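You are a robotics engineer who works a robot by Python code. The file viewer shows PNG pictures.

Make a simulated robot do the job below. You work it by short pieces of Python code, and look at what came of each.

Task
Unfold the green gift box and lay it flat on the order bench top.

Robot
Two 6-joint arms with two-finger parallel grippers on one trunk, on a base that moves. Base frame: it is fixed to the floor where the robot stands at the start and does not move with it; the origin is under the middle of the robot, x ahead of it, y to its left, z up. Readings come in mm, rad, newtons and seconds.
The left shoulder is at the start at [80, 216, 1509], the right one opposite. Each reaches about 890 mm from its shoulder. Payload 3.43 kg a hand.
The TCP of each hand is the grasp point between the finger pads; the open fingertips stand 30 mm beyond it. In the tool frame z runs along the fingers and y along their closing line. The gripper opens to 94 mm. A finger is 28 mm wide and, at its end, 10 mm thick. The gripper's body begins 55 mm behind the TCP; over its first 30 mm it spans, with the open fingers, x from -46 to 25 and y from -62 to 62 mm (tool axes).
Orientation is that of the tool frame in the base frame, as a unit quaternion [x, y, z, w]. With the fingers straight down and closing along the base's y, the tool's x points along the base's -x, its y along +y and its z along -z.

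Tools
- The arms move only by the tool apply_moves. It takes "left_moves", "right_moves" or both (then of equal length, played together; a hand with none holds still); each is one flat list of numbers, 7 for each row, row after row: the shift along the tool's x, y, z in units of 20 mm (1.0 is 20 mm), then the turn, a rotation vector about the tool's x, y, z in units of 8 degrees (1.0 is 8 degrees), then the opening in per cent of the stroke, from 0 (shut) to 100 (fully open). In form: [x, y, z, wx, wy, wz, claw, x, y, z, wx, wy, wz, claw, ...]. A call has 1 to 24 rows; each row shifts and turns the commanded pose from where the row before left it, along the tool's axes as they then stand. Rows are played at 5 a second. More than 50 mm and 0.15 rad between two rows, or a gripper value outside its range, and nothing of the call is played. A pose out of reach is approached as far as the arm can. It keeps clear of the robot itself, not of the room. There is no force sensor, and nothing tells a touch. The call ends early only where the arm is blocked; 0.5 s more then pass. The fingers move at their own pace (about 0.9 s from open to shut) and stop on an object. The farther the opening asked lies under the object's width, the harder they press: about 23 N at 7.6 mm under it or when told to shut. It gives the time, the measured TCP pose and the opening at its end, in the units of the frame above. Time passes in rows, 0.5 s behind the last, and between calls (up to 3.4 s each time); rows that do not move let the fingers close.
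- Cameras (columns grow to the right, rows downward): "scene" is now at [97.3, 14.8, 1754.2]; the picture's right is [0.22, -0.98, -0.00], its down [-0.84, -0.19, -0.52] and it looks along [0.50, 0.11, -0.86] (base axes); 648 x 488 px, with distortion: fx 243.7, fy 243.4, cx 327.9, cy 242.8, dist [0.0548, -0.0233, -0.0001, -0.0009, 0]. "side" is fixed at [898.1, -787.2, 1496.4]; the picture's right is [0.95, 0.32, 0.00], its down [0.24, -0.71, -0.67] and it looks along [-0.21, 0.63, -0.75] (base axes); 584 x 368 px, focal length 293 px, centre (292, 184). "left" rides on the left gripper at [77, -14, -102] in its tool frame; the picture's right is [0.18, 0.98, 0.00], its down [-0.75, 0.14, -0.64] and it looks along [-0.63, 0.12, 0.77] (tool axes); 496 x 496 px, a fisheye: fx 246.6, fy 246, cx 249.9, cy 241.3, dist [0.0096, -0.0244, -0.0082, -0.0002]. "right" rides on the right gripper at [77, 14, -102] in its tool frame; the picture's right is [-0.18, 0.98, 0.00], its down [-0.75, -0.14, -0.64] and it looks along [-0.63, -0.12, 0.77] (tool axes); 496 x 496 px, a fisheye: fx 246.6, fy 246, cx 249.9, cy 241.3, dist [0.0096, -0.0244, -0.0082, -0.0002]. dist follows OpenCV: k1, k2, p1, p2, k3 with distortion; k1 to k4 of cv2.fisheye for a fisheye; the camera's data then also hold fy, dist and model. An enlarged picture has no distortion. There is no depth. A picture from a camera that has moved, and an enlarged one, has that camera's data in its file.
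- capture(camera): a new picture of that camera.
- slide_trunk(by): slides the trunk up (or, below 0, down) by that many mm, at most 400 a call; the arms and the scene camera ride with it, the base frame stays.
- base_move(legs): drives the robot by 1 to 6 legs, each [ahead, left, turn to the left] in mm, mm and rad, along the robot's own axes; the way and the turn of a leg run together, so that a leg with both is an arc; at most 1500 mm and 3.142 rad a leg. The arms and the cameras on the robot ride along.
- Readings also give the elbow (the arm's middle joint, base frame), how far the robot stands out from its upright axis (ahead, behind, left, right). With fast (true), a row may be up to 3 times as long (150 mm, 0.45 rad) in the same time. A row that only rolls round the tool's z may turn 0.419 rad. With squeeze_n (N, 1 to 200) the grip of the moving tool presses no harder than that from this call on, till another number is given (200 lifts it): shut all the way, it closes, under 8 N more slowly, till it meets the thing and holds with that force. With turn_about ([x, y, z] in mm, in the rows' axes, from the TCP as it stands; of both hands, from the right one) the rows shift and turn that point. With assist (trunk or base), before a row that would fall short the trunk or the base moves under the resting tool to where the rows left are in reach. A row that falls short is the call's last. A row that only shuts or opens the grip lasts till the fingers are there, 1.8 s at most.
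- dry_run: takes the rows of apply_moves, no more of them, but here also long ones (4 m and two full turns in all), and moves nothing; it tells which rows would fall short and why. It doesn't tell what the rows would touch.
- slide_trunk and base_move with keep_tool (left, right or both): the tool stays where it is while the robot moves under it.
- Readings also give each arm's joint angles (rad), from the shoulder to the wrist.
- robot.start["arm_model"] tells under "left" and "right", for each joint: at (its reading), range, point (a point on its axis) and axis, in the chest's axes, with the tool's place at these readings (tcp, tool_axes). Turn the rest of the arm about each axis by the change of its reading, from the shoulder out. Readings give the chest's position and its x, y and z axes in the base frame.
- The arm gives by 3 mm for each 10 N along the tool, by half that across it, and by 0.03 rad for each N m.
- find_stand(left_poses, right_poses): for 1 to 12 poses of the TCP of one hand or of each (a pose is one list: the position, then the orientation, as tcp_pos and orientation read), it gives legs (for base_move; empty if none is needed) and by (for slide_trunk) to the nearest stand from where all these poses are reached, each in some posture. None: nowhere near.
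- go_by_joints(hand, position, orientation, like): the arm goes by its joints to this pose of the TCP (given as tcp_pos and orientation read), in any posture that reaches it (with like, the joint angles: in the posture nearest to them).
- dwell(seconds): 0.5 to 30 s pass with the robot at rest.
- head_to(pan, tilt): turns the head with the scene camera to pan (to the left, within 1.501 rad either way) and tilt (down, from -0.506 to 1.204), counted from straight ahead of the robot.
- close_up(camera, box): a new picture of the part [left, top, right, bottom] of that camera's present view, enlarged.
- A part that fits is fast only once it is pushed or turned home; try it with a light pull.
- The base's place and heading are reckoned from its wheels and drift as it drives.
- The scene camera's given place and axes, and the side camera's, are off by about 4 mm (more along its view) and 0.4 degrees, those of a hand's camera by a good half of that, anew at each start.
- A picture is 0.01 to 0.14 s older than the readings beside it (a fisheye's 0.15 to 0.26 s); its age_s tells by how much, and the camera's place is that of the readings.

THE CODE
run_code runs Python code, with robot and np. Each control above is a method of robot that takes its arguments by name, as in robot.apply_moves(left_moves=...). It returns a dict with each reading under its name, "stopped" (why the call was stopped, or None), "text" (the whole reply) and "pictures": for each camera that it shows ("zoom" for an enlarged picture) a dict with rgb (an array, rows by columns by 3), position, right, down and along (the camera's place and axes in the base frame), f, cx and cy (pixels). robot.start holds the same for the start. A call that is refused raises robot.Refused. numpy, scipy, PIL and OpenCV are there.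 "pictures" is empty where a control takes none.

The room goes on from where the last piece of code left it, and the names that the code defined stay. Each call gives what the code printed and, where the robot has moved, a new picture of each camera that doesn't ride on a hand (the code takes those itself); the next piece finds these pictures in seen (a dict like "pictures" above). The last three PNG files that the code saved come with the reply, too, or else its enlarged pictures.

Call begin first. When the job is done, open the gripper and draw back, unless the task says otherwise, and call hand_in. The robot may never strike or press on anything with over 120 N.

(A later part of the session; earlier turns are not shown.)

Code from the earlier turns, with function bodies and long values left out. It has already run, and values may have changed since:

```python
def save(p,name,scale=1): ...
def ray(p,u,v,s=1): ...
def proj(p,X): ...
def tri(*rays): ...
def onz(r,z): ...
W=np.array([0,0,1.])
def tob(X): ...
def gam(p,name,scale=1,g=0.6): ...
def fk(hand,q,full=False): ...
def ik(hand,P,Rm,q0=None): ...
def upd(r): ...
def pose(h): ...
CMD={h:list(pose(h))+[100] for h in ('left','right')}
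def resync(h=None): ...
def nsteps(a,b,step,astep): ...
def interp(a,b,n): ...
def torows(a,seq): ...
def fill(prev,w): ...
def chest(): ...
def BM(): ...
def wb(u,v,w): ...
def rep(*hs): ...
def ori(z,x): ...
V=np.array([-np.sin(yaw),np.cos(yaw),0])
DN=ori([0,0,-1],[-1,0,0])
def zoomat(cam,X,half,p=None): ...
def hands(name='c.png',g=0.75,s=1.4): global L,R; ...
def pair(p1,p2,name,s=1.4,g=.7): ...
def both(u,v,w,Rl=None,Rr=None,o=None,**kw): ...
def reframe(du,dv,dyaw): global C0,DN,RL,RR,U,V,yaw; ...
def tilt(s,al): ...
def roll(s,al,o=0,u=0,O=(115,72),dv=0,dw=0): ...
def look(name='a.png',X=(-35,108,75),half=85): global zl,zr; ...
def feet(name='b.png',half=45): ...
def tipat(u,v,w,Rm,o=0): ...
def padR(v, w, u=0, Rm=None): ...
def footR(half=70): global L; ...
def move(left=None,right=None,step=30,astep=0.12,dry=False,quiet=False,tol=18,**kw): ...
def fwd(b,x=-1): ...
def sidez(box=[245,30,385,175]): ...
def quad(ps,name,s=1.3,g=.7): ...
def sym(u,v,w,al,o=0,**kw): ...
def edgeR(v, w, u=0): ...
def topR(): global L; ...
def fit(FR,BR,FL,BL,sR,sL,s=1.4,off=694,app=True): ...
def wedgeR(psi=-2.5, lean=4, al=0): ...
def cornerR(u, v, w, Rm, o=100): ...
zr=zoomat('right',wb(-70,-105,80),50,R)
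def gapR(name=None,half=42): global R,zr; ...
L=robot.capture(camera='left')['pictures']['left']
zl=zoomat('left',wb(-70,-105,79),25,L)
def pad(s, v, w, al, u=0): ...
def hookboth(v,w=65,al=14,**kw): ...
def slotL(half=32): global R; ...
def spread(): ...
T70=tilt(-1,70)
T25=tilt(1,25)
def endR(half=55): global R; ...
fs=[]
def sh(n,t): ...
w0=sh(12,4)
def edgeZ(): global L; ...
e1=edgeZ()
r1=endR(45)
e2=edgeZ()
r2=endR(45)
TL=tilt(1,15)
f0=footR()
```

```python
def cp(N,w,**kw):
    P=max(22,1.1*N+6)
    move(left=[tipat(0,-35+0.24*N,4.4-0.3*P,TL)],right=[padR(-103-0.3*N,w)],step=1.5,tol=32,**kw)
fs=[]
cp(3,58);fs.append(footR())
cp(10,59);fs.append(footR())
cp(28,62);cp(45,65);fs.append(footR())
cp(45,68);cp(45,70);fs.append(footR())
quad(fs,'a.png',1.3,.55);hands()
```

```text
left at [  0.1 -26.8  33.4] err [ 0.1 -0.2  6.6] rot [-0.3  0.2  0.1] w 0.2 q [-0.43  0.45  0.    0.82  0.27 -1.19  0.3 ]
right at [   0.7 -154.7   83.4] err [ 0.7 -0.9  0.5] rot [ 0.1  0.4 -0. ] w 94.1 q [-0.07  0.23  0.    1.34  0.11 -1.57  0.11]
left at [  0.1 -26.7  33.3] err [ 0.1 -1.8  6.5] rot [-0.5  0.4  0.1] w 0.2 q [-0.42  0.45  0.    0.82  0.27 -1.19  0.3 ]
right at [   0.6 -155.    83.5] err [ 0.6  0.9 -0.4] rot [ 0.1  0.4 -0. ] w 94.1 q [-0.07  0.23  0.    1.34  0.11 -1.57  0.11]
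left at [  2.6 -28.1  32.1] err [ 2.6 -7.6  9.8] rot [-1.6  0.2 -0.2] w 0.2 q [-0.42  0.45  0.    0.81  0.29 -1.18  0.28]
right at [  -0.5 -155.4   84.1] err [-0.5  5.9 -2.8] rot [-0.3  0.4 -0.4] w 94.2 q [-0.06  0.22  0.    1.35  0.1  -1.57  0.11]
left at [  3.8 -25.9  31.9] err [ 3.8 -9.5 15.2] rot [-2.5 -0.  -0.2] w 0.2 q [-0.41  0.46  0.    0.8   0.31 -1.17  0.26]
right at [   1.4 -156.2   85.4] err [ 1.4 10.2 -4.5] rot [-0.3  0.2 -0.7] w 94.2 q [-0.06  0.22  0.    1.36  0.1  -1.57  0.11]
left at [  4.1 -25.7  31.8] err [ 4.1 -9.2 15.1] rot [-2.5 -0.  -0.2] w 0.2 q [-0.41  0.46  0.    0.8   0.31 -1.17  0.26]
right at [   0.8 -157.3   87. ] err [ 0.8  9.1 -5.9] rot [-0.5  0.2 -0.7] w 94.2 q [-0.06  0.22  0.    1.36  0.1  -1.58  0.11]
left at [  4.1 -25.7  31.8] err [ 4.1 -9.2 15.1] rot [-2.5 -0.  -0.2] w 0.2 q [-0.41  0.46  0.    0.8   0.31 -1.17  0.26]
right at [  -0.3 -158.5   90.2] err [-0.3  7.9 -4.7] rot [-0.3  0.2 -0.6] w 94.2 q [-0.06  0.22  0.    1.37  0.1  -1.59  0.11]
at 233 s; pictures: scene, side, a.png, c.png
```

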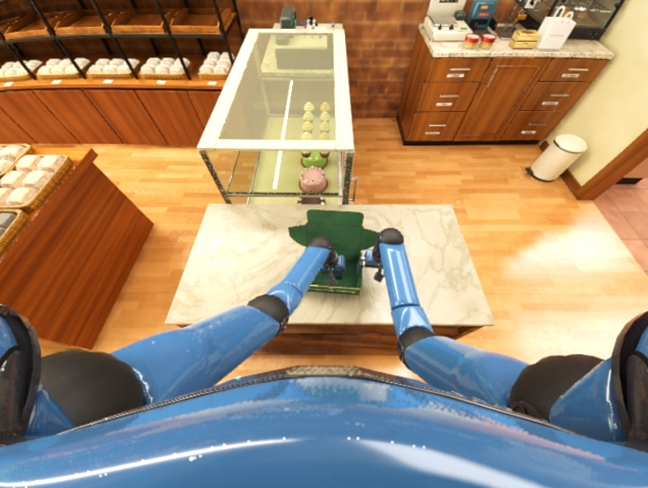

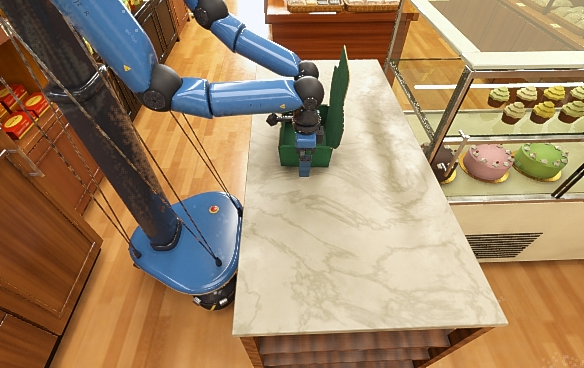

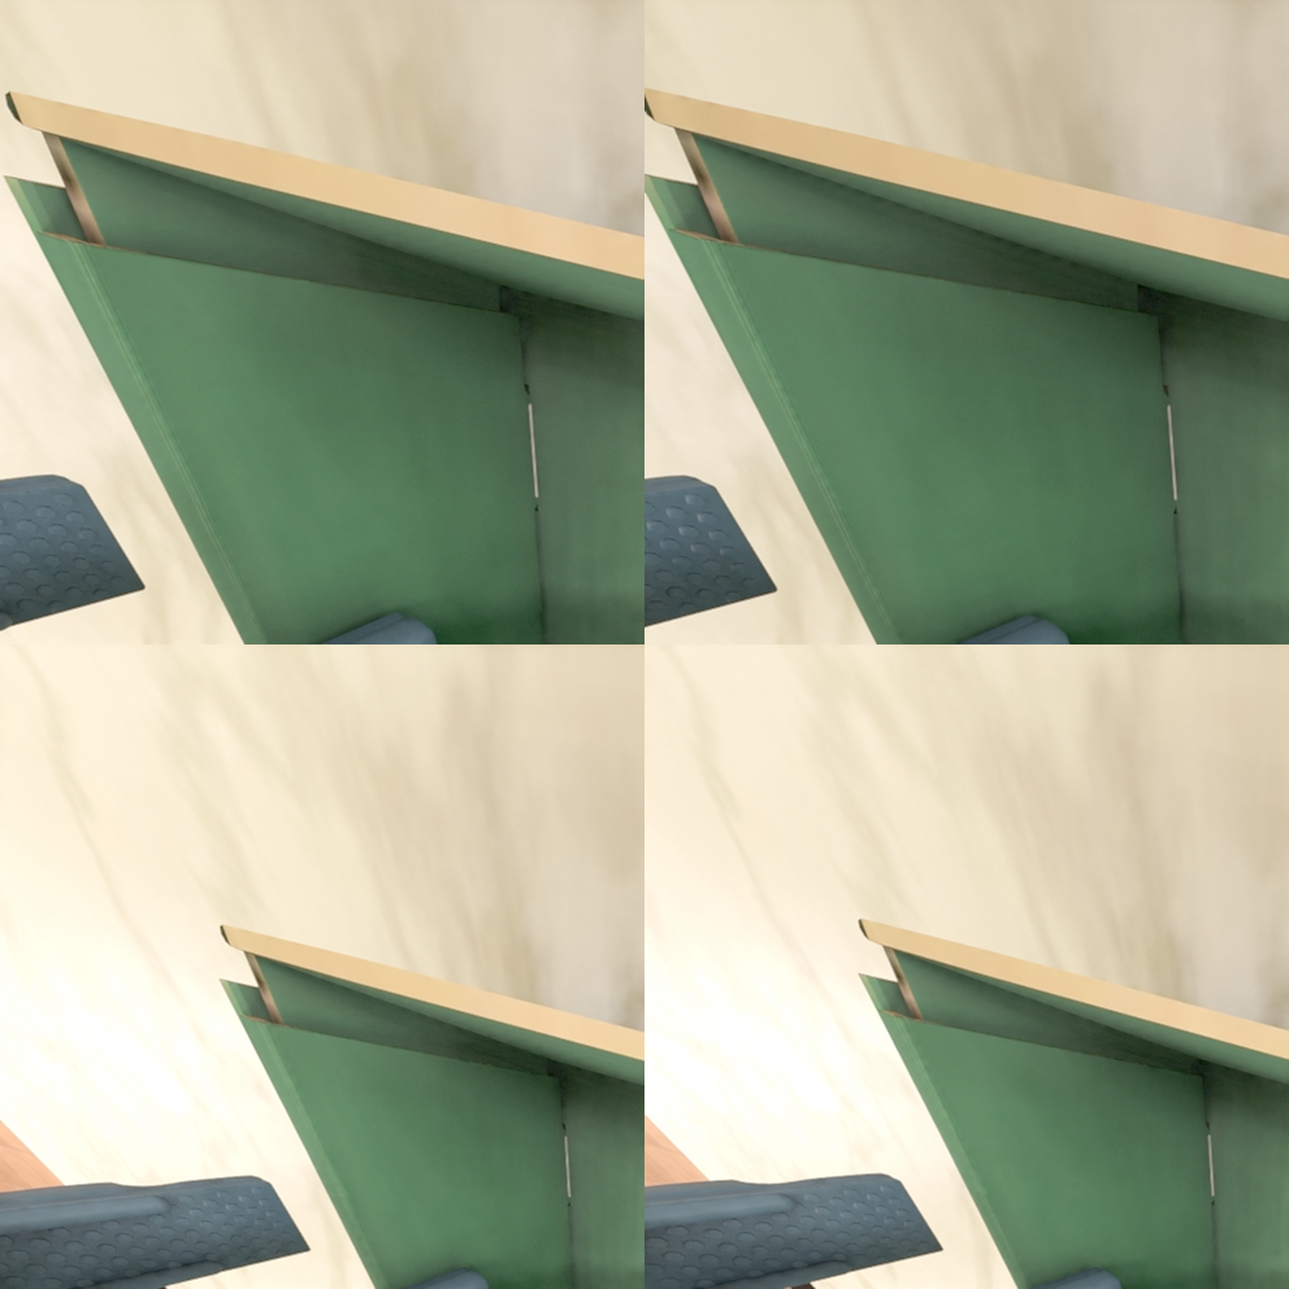

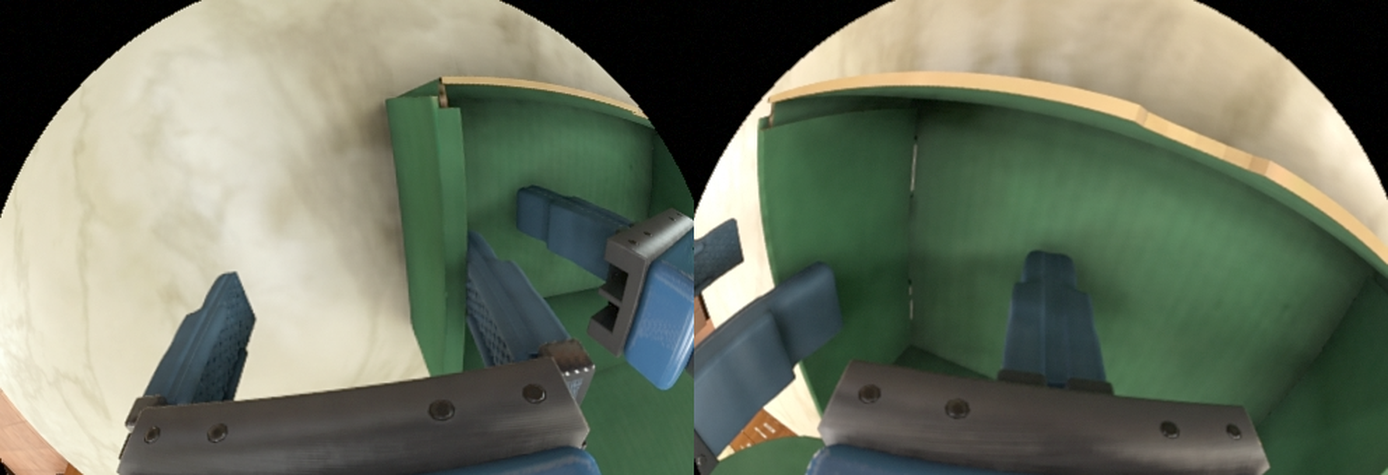

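```python
cp(20,67);cp(0,65)
TR=tilt(-1,12)
move(right=[padR(-96,62),padR(-99,60)],step=3)
def cp(N,w,**kw):
    P=max(22,1.1*N+6)
    move(left=[tipat(2,-35+0.24*N,4.4-0.3*P,TL)],right=[padR(-102.5-0.3*N,w)],step=1.5,tol=32,**kw)
def footR(half=45):
    global L
    L=robot.capture(camera='left')['pictures']['left']
    return zoomat('left',wb(-35,-103,12),half,L)
fs=[]
cp(2,60);fs.append(footR())
cp(8,61);fs.append(footR())
cp(14,62);fs.append(footR())
cp(22,63.5);fs.append(footR())
quad(fs,'a.png',1.3,.55);hands()
```

```text
left at [  4.  -26.4  32.4] err [ 4.  -3.9  7.4] rot [-1.1 -0.2 -0.1] w 0.2 q [-0.42  0.45  0.    0.82  0.28 -1.18  0.28]
right at [   0.4 -156.4   90.3] err [ 0.4  2.5 -1.6] rot [-0.   0.3 -0.3] w 94.1 q [-0.06  0.22  0.    1.38  0.1  -1.59  0.11]
left at [  3.1 -27.8  31.3] err [ 3.1 -0.5  4.5] rot [-0.3 -0.3 -0.1] w 0.2 q [-0.42  0.46  0.    0.81  0.27 -1.18  0.29]
right at [   1.1 -153.2   90.1] err [ 1.1 -0.4  0.2] rot [-0.1  0.5 -0. ] w 94.1 q [-0.07  0.22  0.    1.37  0.11 -1.59  0.11]
right at [   0.8 -151.4   79.3] err [ 0.8 -0.2 -0.3] rot [-0.1  0.1  0.1] w 94.1 q [-0.03  0.22  0.    1.33  0.21 -1.54  0.06]
left at [  3.2 -27.8  31.2] err [ 1.2 -1.   4.4] rot [-0.2 -0.  -0. ] w 0.2 q [-0.42  0.46  0.    0.8   0.27 -1.18  0.29]
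right at [ 1.00e-01 -1.55e+02  7.99e+01] err [0.1 0.3 0.3] rot [-0.1  0.1  0.1] w 94.1 q [-0.02  0.22  0.    1.34  0.21 -1.54  0.05]
left at [  3.2 -27.7  31.2] err [ 1.2 -2.4  4.4] rot [-0.3  0.1 -0. ] w 0.2 q [-0.42  0.46  0.    0.8   0.27 -1.18  0.29]
right at [  -0.7 -157.1   81.3] err [-0.7  0.   0.7] rot [-0.1  0.1  0.1] w 94.1 q [-0.02  0.22  0.    1.34  0.21 -1.55  0.05]
left at [  3.2 -27.6  31.3] err [ 1.2 -3.7  4.5] rot [-0.7  0.2 -0. ] w 0.2 q [-0.42  0.46  0.    0.81  0.28 -1.18  0.29]
right at [  -0.9 -157.9   80.7] err [-0.9  1.  -0.9] rot [-0.1  0.1 -0.1] w 94.1 q [-0.01  0.22  0.    1.34  0.21 -1.55  0.05]
left at [  3.2 -27.2  31. ] err [ 1.2 -5.3  6.7] rot [-1.3  0.1 -0. ] w 0.2 q [-0.42  0.46  0.    0.8   0.29 -1.17  0.28]
right at [  -0.9 -157.1   83.5] err [-0.9  4.2  0.4] rot [-0.2  0.4 -0.4] w 94.1 q [-0.01  0.22  0.    1.34  0.21 -1.56  0.05]
at 240 s; pictures: scene, side, a.png, c.png
```

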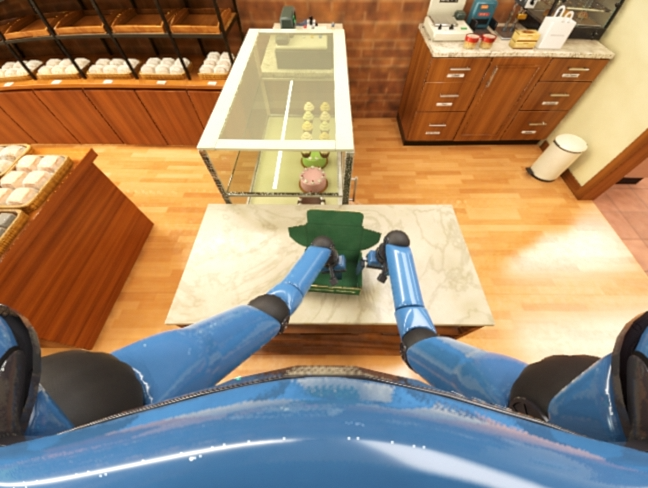

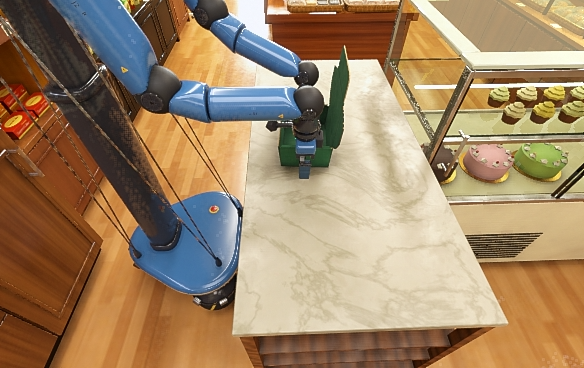

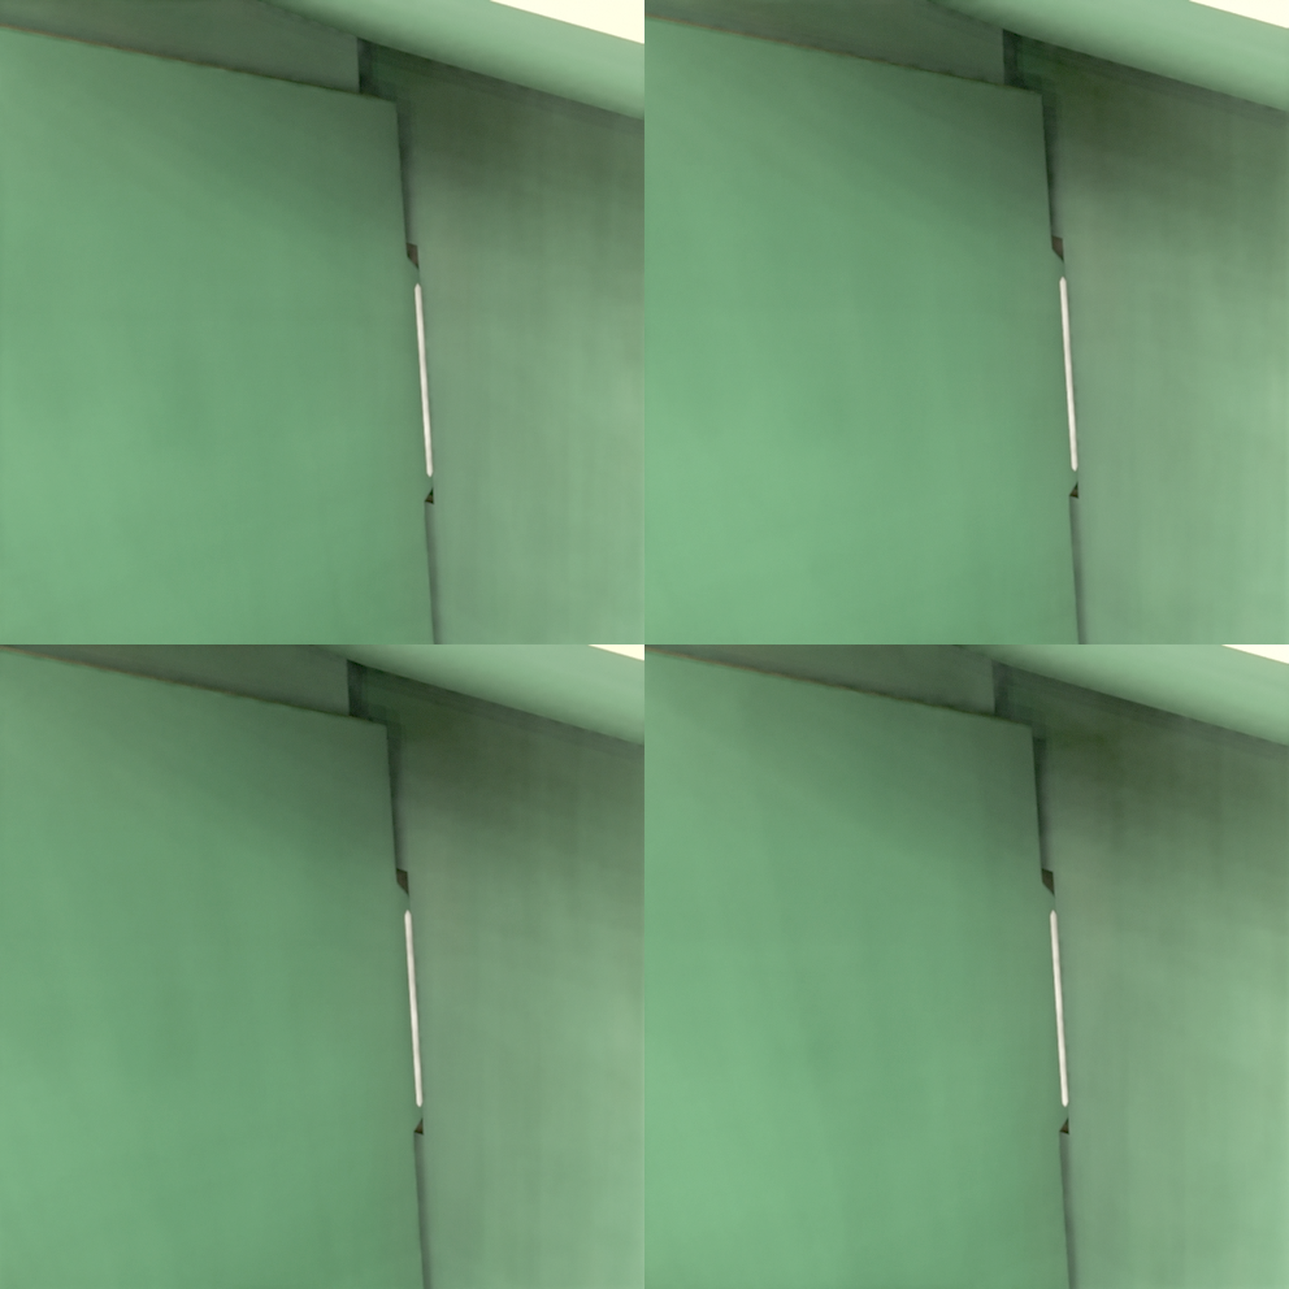

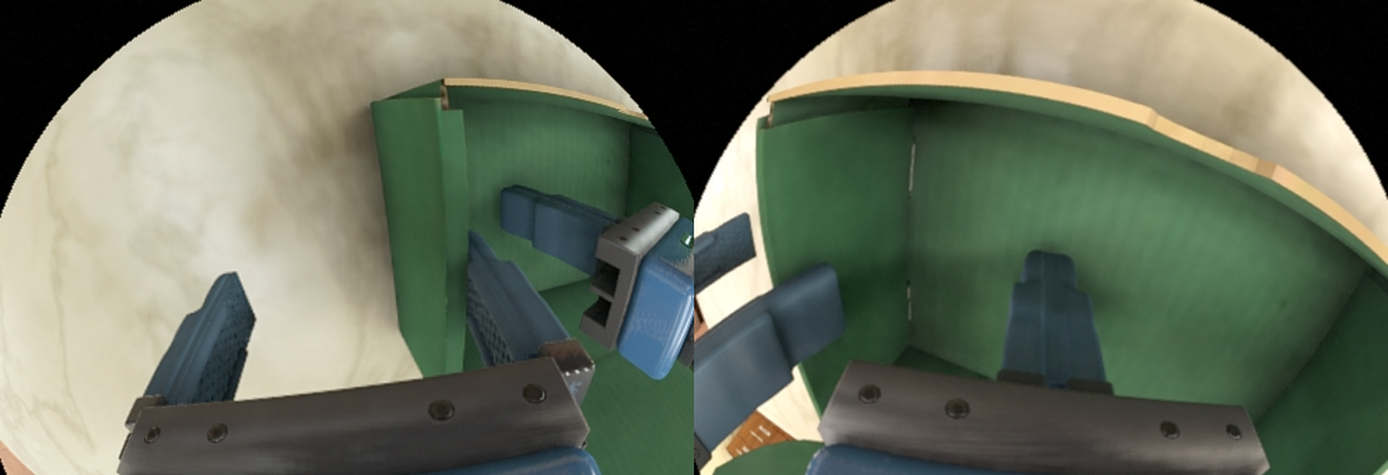

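```python
def cp(N,w,**kw):
    P=max(22,1.1*N+6)
    move(left=[tipat(2,-35+0.22*N,3.0-0.3*P,TL)],right=[padR(-104.5-0.3*N,w)],step=1.5,tol=32,**kw)
fs=[]
cp(20,66);fs.append(footR())
cp(28,68);fs.append(footR())
cp(36,70);fs.append(footR())
cp(44,72);fs.append(footR())
quad(fs,'a.png',1.3,.55);hands()
```

```text
left at [  3.2 -27.2  31. ] err [ 1.2 -4.4  7.4] rot [-1.   0.1 -0.1] w 0.2 q [-0.42  0.46  0.    0.8   0.28 -1.17  0.28]
right at [  -1.2 -158.1   85.6] err [-1.2  4.6  0. ] rot [-0.2  0.4 -0.4] w 94.1 q [-0.01  0.22  0.    1.35  0.21 -1.57  0.05]
left at [  3.8 -26.2  32.9] err [ 1.8 -5.1 12. ] rot [-1.5  0.1 -0.1] w 0.2 q [-0.42  0.46  0.    0.79  0.29 -1.17  0.27]
right at [   0.2 -159.6   85.8] err [ 0.2  5.5 -1.8] rot [-0.1  0.3 -0.3] w 94.2 q [-0.01  0.22  0.    1.35  0.21 -1.57  0.05]
left at [  3.9 -25.9  32.8] err [ 1.9 -6.6 14.5] rot [-2.   0.  -0.2] w 0.2 q [-0.41  0.47  0.    0.78  0.3  -1.16  0.26]
right at [  -1.1 -158.9   87.4] err [-1.1  8.7 -2.2] rot [ 0.   0.3 -0.5] w 94.2 q [-0.    0.22  0.    1.36  0.21 -1.57  0.05]
left at [  3.9 -25.7  32.7] err [ 1.9 -8.1 17. ] rot [-2.3  0.1  0. ] w 0.2 q [-0.41  0.47  0.    0.78  0.31 -1.16  0.26]
right at [  -1.2 -159.3   89.3] err [-1.2 10.6 -2.3] rot [ 0.1  0.2 -0.6] w 94.2 q [-0.    0.22  0.    1.36  0.21 -1.57  0.05]
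at 243 s; pictures: scene, side, a.png, c.png
```

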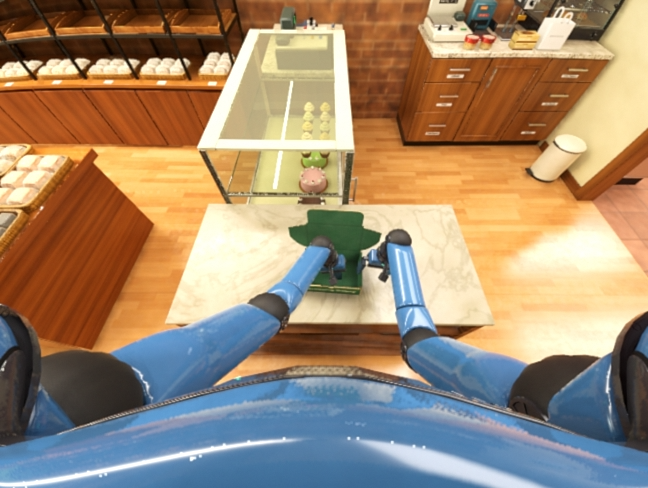

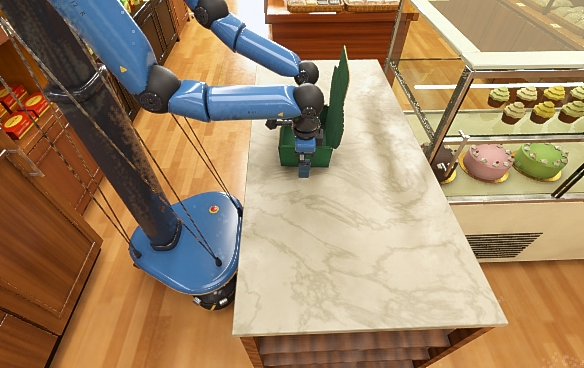

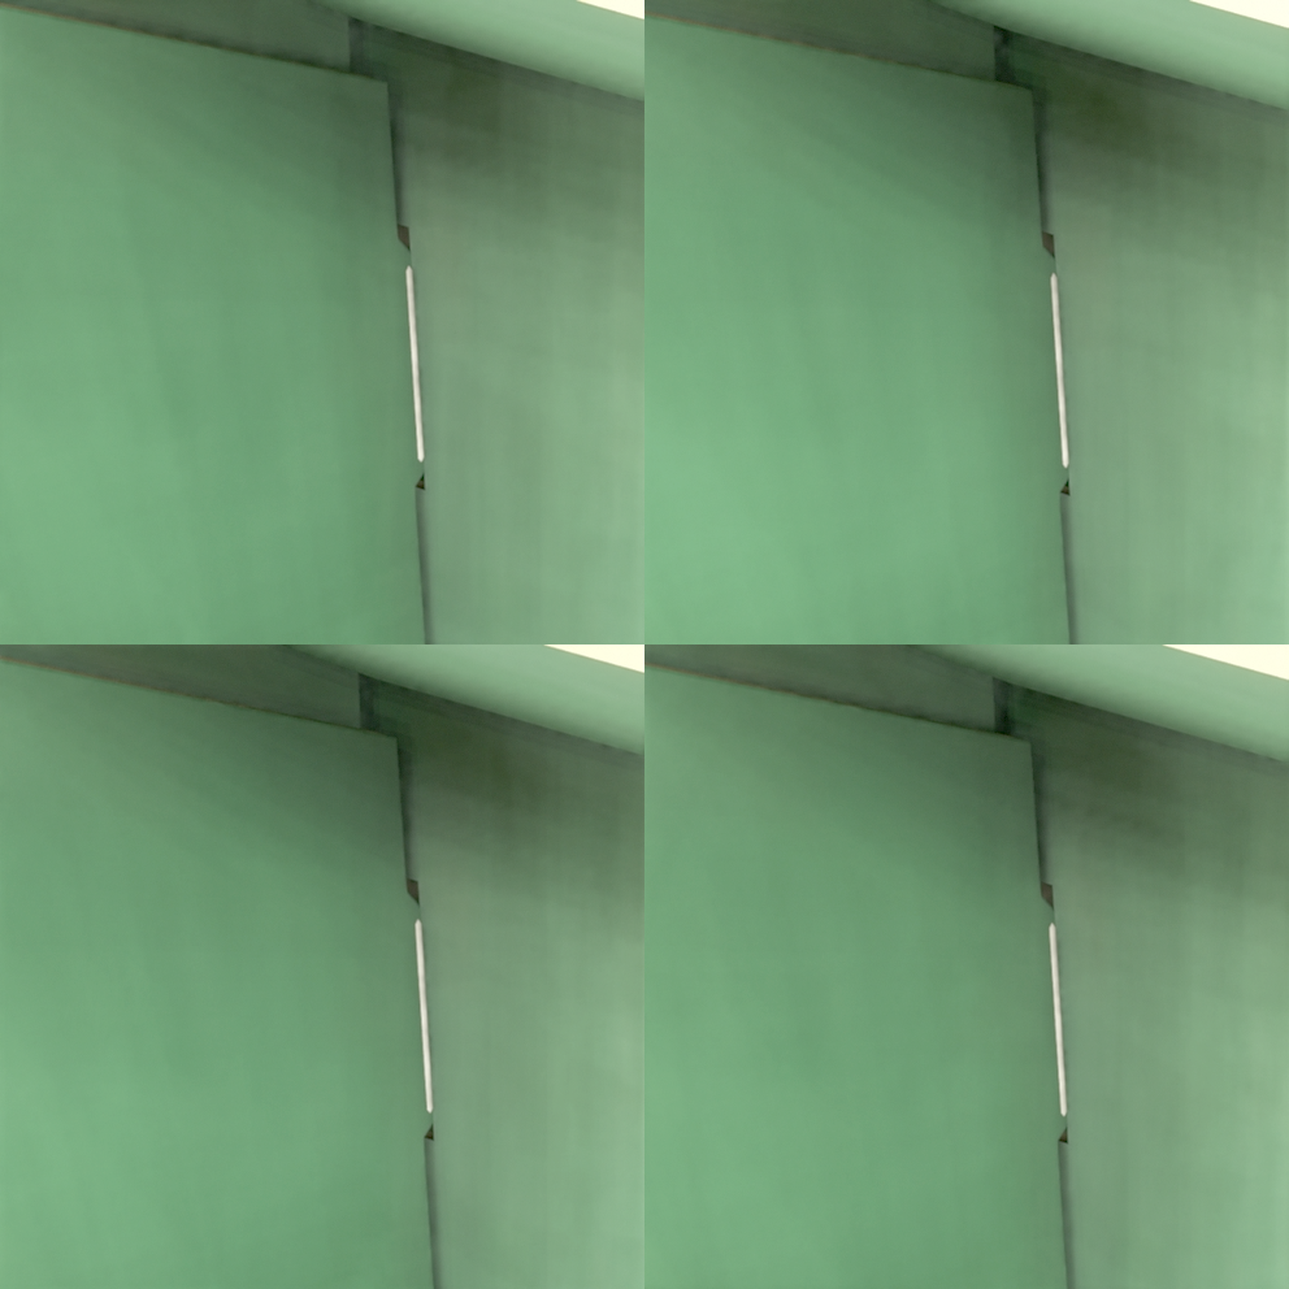

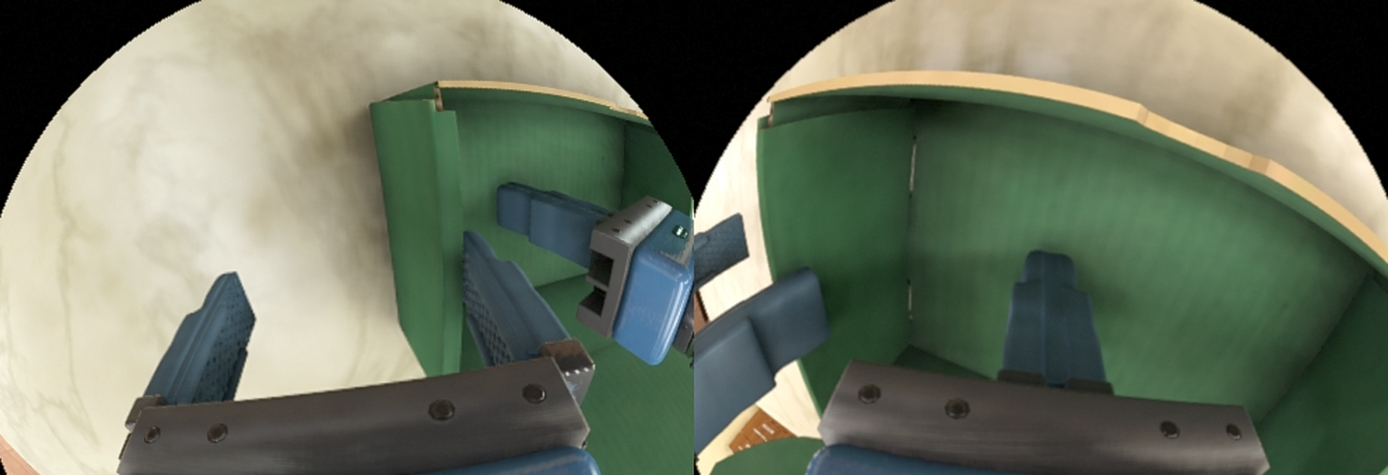

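```python
cp(20,70);cp(-5,68)
move(right=[padR(-96,70),padR(-94,100),(wb(-15,-200,140),DN,100)])
move(left=[tipat(2,-35,12,TL)],step=3)
zs=[]
L=robot.capture(camera='left')['pictures']['left']
zs.append(zoomat('left',wb(-38,-105,3),22,L))
move(left=[tipat(20,-80,14,tilt(1,5))],step=8)
L=robot.capture(camera='left')['pictures']['left']
zs.append(zoomat('left',wb(-38,-105,3),26,L))
pair(zs[0],zs[1],'a.png',1.6,.6);gam(L,'c.png',1.4)
```

```text
left at [  4.  -26.4  33.1] err [ 2.  -3.5  9.5] rot [-1.2  0.1 -0.1] w 0.2 q [-0.42  0.46  0.    0.8   0.29 -1.17  0.28]
right at [  -1.2 -160.1   89.9] err [-1.2  2.6  0.3] rot [ 0.   0.4 -0.3] w 94.1 q [-0.    0.22  0.    1.37  0.21 -1.58  0.05]
left at [  4.4 -27.4  32.1] err [2.4 0.9 6.7] rot [-0.1  0.1 -0. ] w 0.2 q [-0.42  0.47  0.    0.79  0.27 -1.18  0.29]
right at [   0.6 -154.8   88.5] err [0.6 0.4 0.9] rot [ 0.1  0.3 -0.1] w 94.1 q [-0.02  0.22  0.    1.36  0.21 -1.57  0.06]
right at [ -13.9 -200.2  141.3] err [ 1.1 -0.2  1.3] rot [-0.   0.5 -0.4] w 94.1 q [-0.01  0.18  0.    1.59  0.   -1.78  0.06]
left at [  2.9 -26.4  41.1] err [0.9 0.8 0.1] rot [ 0.   0.2 -0. ] w 0.2 q [-0.42  0.44  0.    0.88  0.26 -1.23  0.31]
left at [ 20.5 -76.5  42.5] err [ 0.5  0.9 -1.4] rot [0.1 0.3 0.1] w 0.2 q [-0.56  0.77  0.    0.3   0.09 -1.03  0.48]
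at 252 s; pictures: scene, side, a.png, c.png
```

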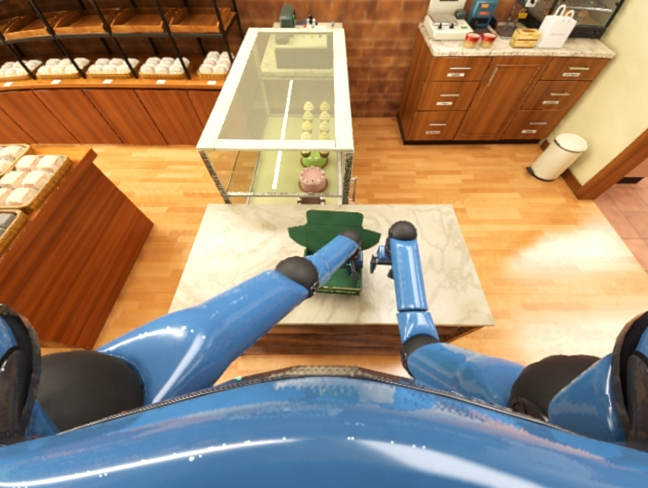

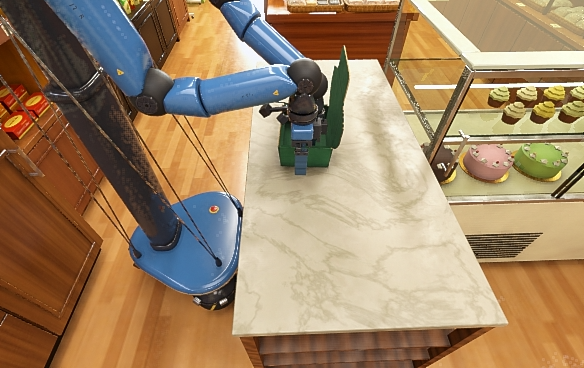

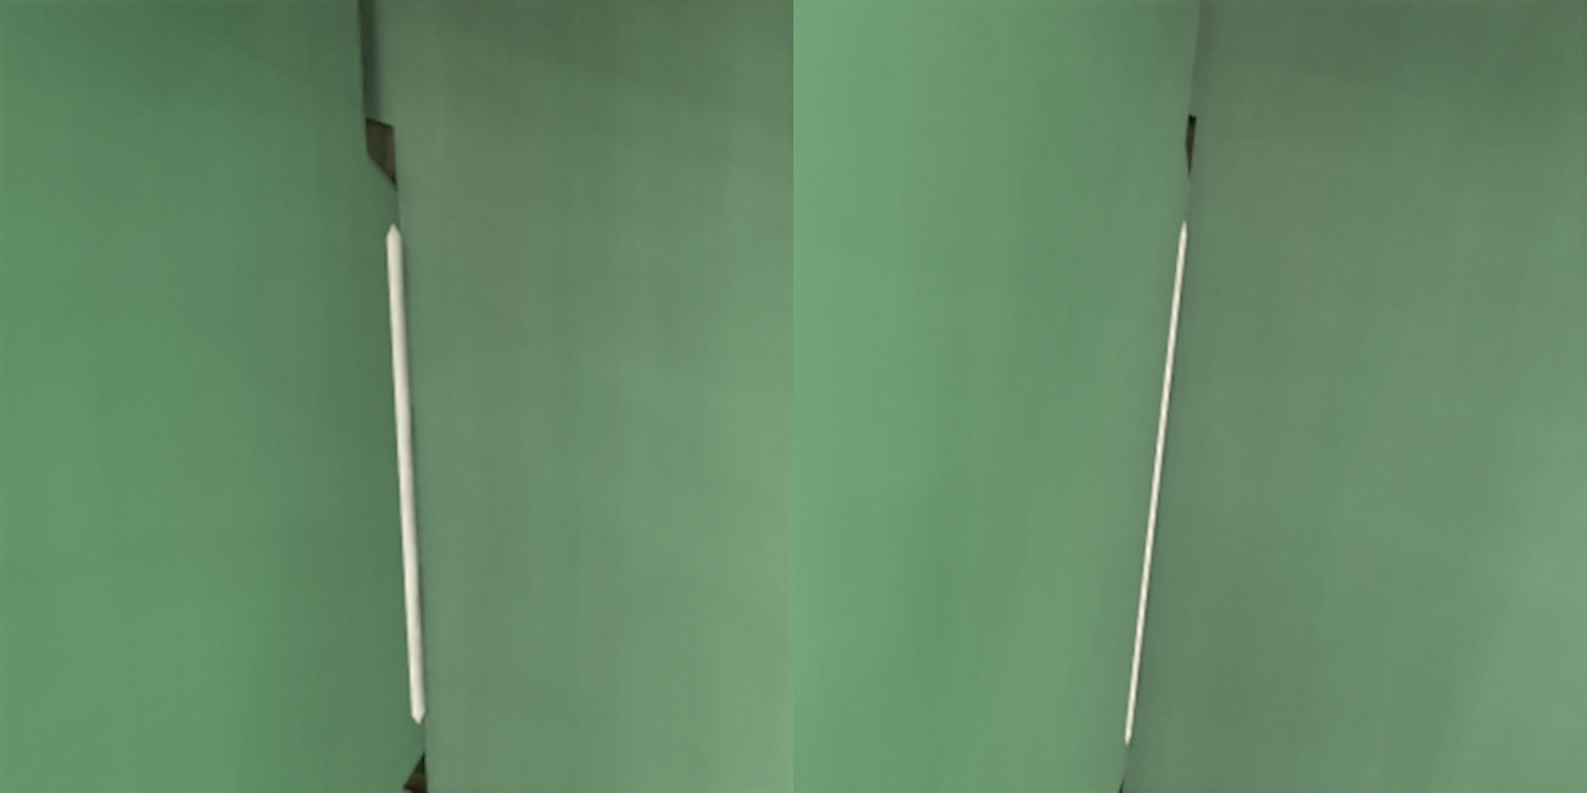

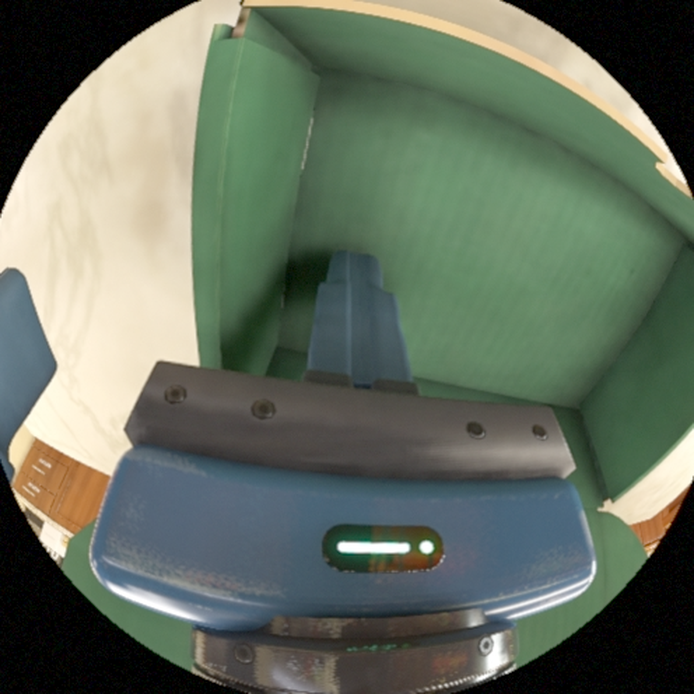

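```python
move(left=[tipat(0,-40,40,tilt(1,10)),tipat(-10,0,110,tilt(1,10)),(wb(-15,115,135),DN,50)])
move(right=[(wb(-15,-115,135),DN,50)])
look(X=(-10,100,70),half=95)
zA,zB=zr,zl
```

```text
left at [-12.7 114.9 135.3] err [ 2.3 -0.1  0.3] rot [0.3 0.2 0.2] w 47.3 q [-0.25  0.24  0.    1.5  -0.   -1.74  0.22]
right at [ -14.3 -116.1  135.1] err [ 0.7 -1.1  0.1] rot [-0.   0.5 -0.1] w 47.2 q [-0.21  0.21  0.    1.54  0.   -1.76  0.25]
at 256 s; pictures: scene, side, c.png, a.png
```

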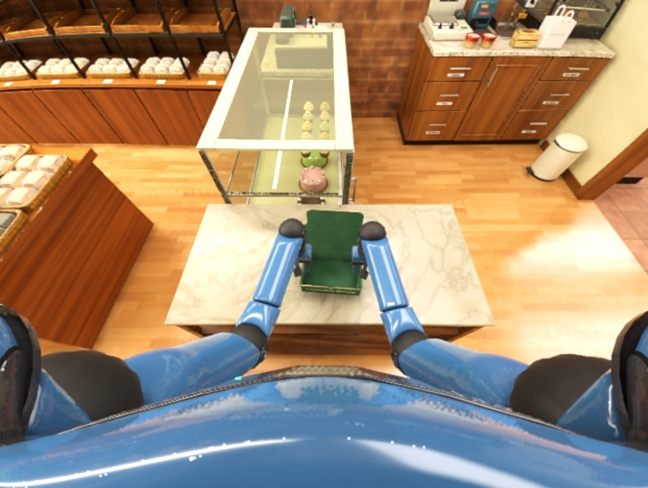

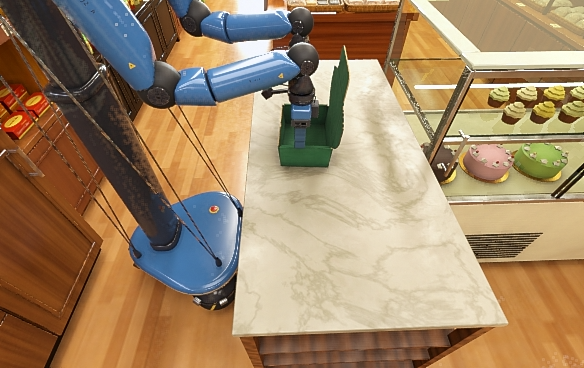

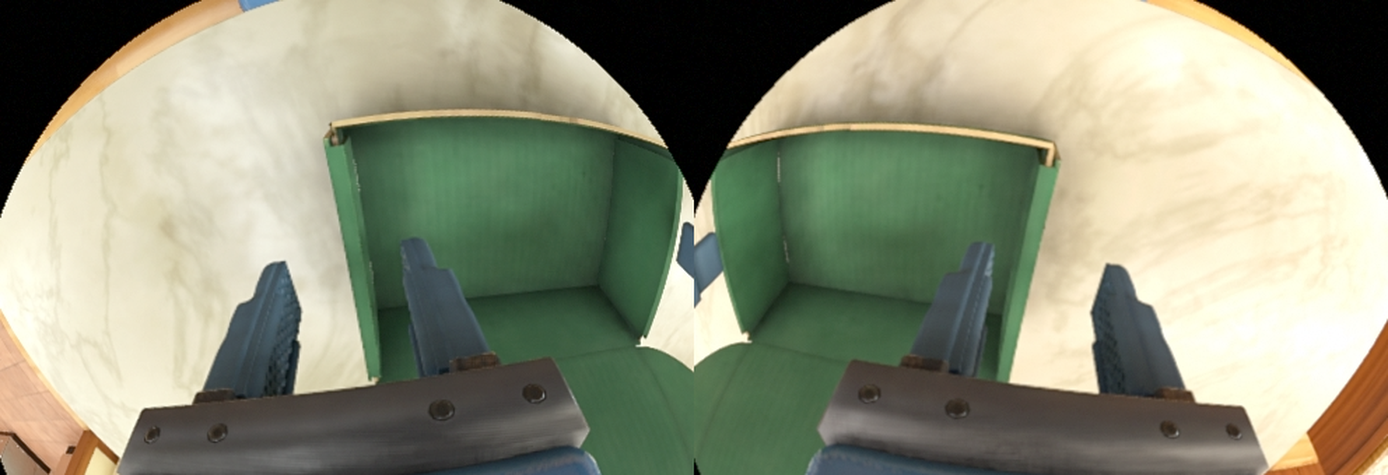

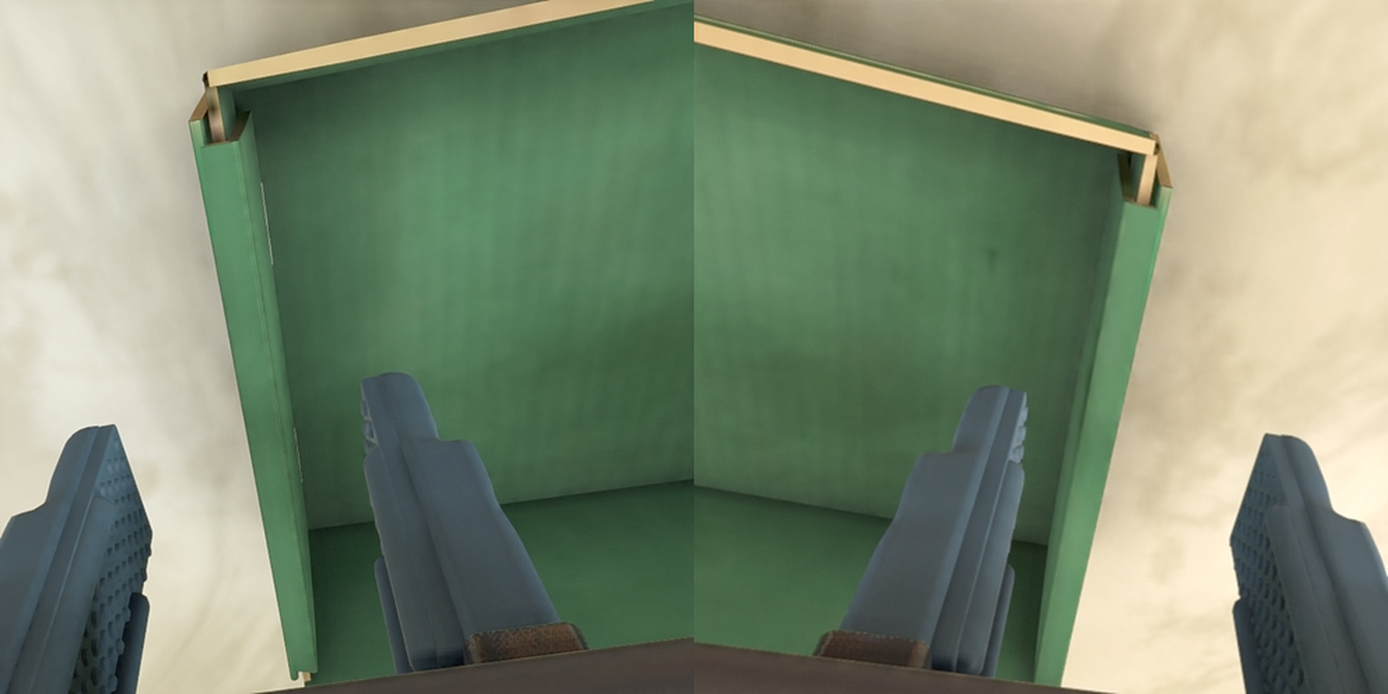

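```python
fit((189,121),(290,680),(1173,189),(1064,690),(239,140),(1124,202))
sym(-5,120,100,45)
L=robot.capture(camera='left')['pictures']['left'];R=robot.capture(camera='right')['pictures']['right']
print(tob(L['position']),tob(R['position']))
a1=zoomat('left',wb(-45,-103,4),18,L);a2=zoomat('right',wb(-45,103,4),18,R)
a3=zoomat('left',wb(45,-103,4),18,L);a4=zoomat('right',wb(45,103,4),18,R)
quad([a1,a2,a3,a4],'a.png',1.5,.55)
```

```text
FR [ -76.1 -117.1   79. ]
BR [  78.7 -121.8   79. ]
sR [ -71.4 -108.5   79. ]
FL [-63.5 114.5  79. ]
BL [ 84.5 111.6  79. ]
sL [-59.5 105.4  79. ]
front mid [-69.8  -1.3  79. ] yaw -3.1356779120547023 -1.4377692208317838
left at [ -3.5 142.5 121. ] err [ 1.5  1.3 -0.2] rot [-0.1  0.5  0. ] w 0.2 q [ 0.12  0.33  0.    1.13  0.77 -1.64 -0.21]
right at [  -5.1 -142.4  122. ] err [-0.1 -1.2  0.8] rot [ 0.2  0.7 -0.5] w 0.0 q [ 0.2   0.2   0.    1.32  0.78 -1.62 -0.12]
[-80.9 203.6 202.9] [ -81.6 -203.1  205.7]
at 258 s; pictures: scene, side, a.png
```

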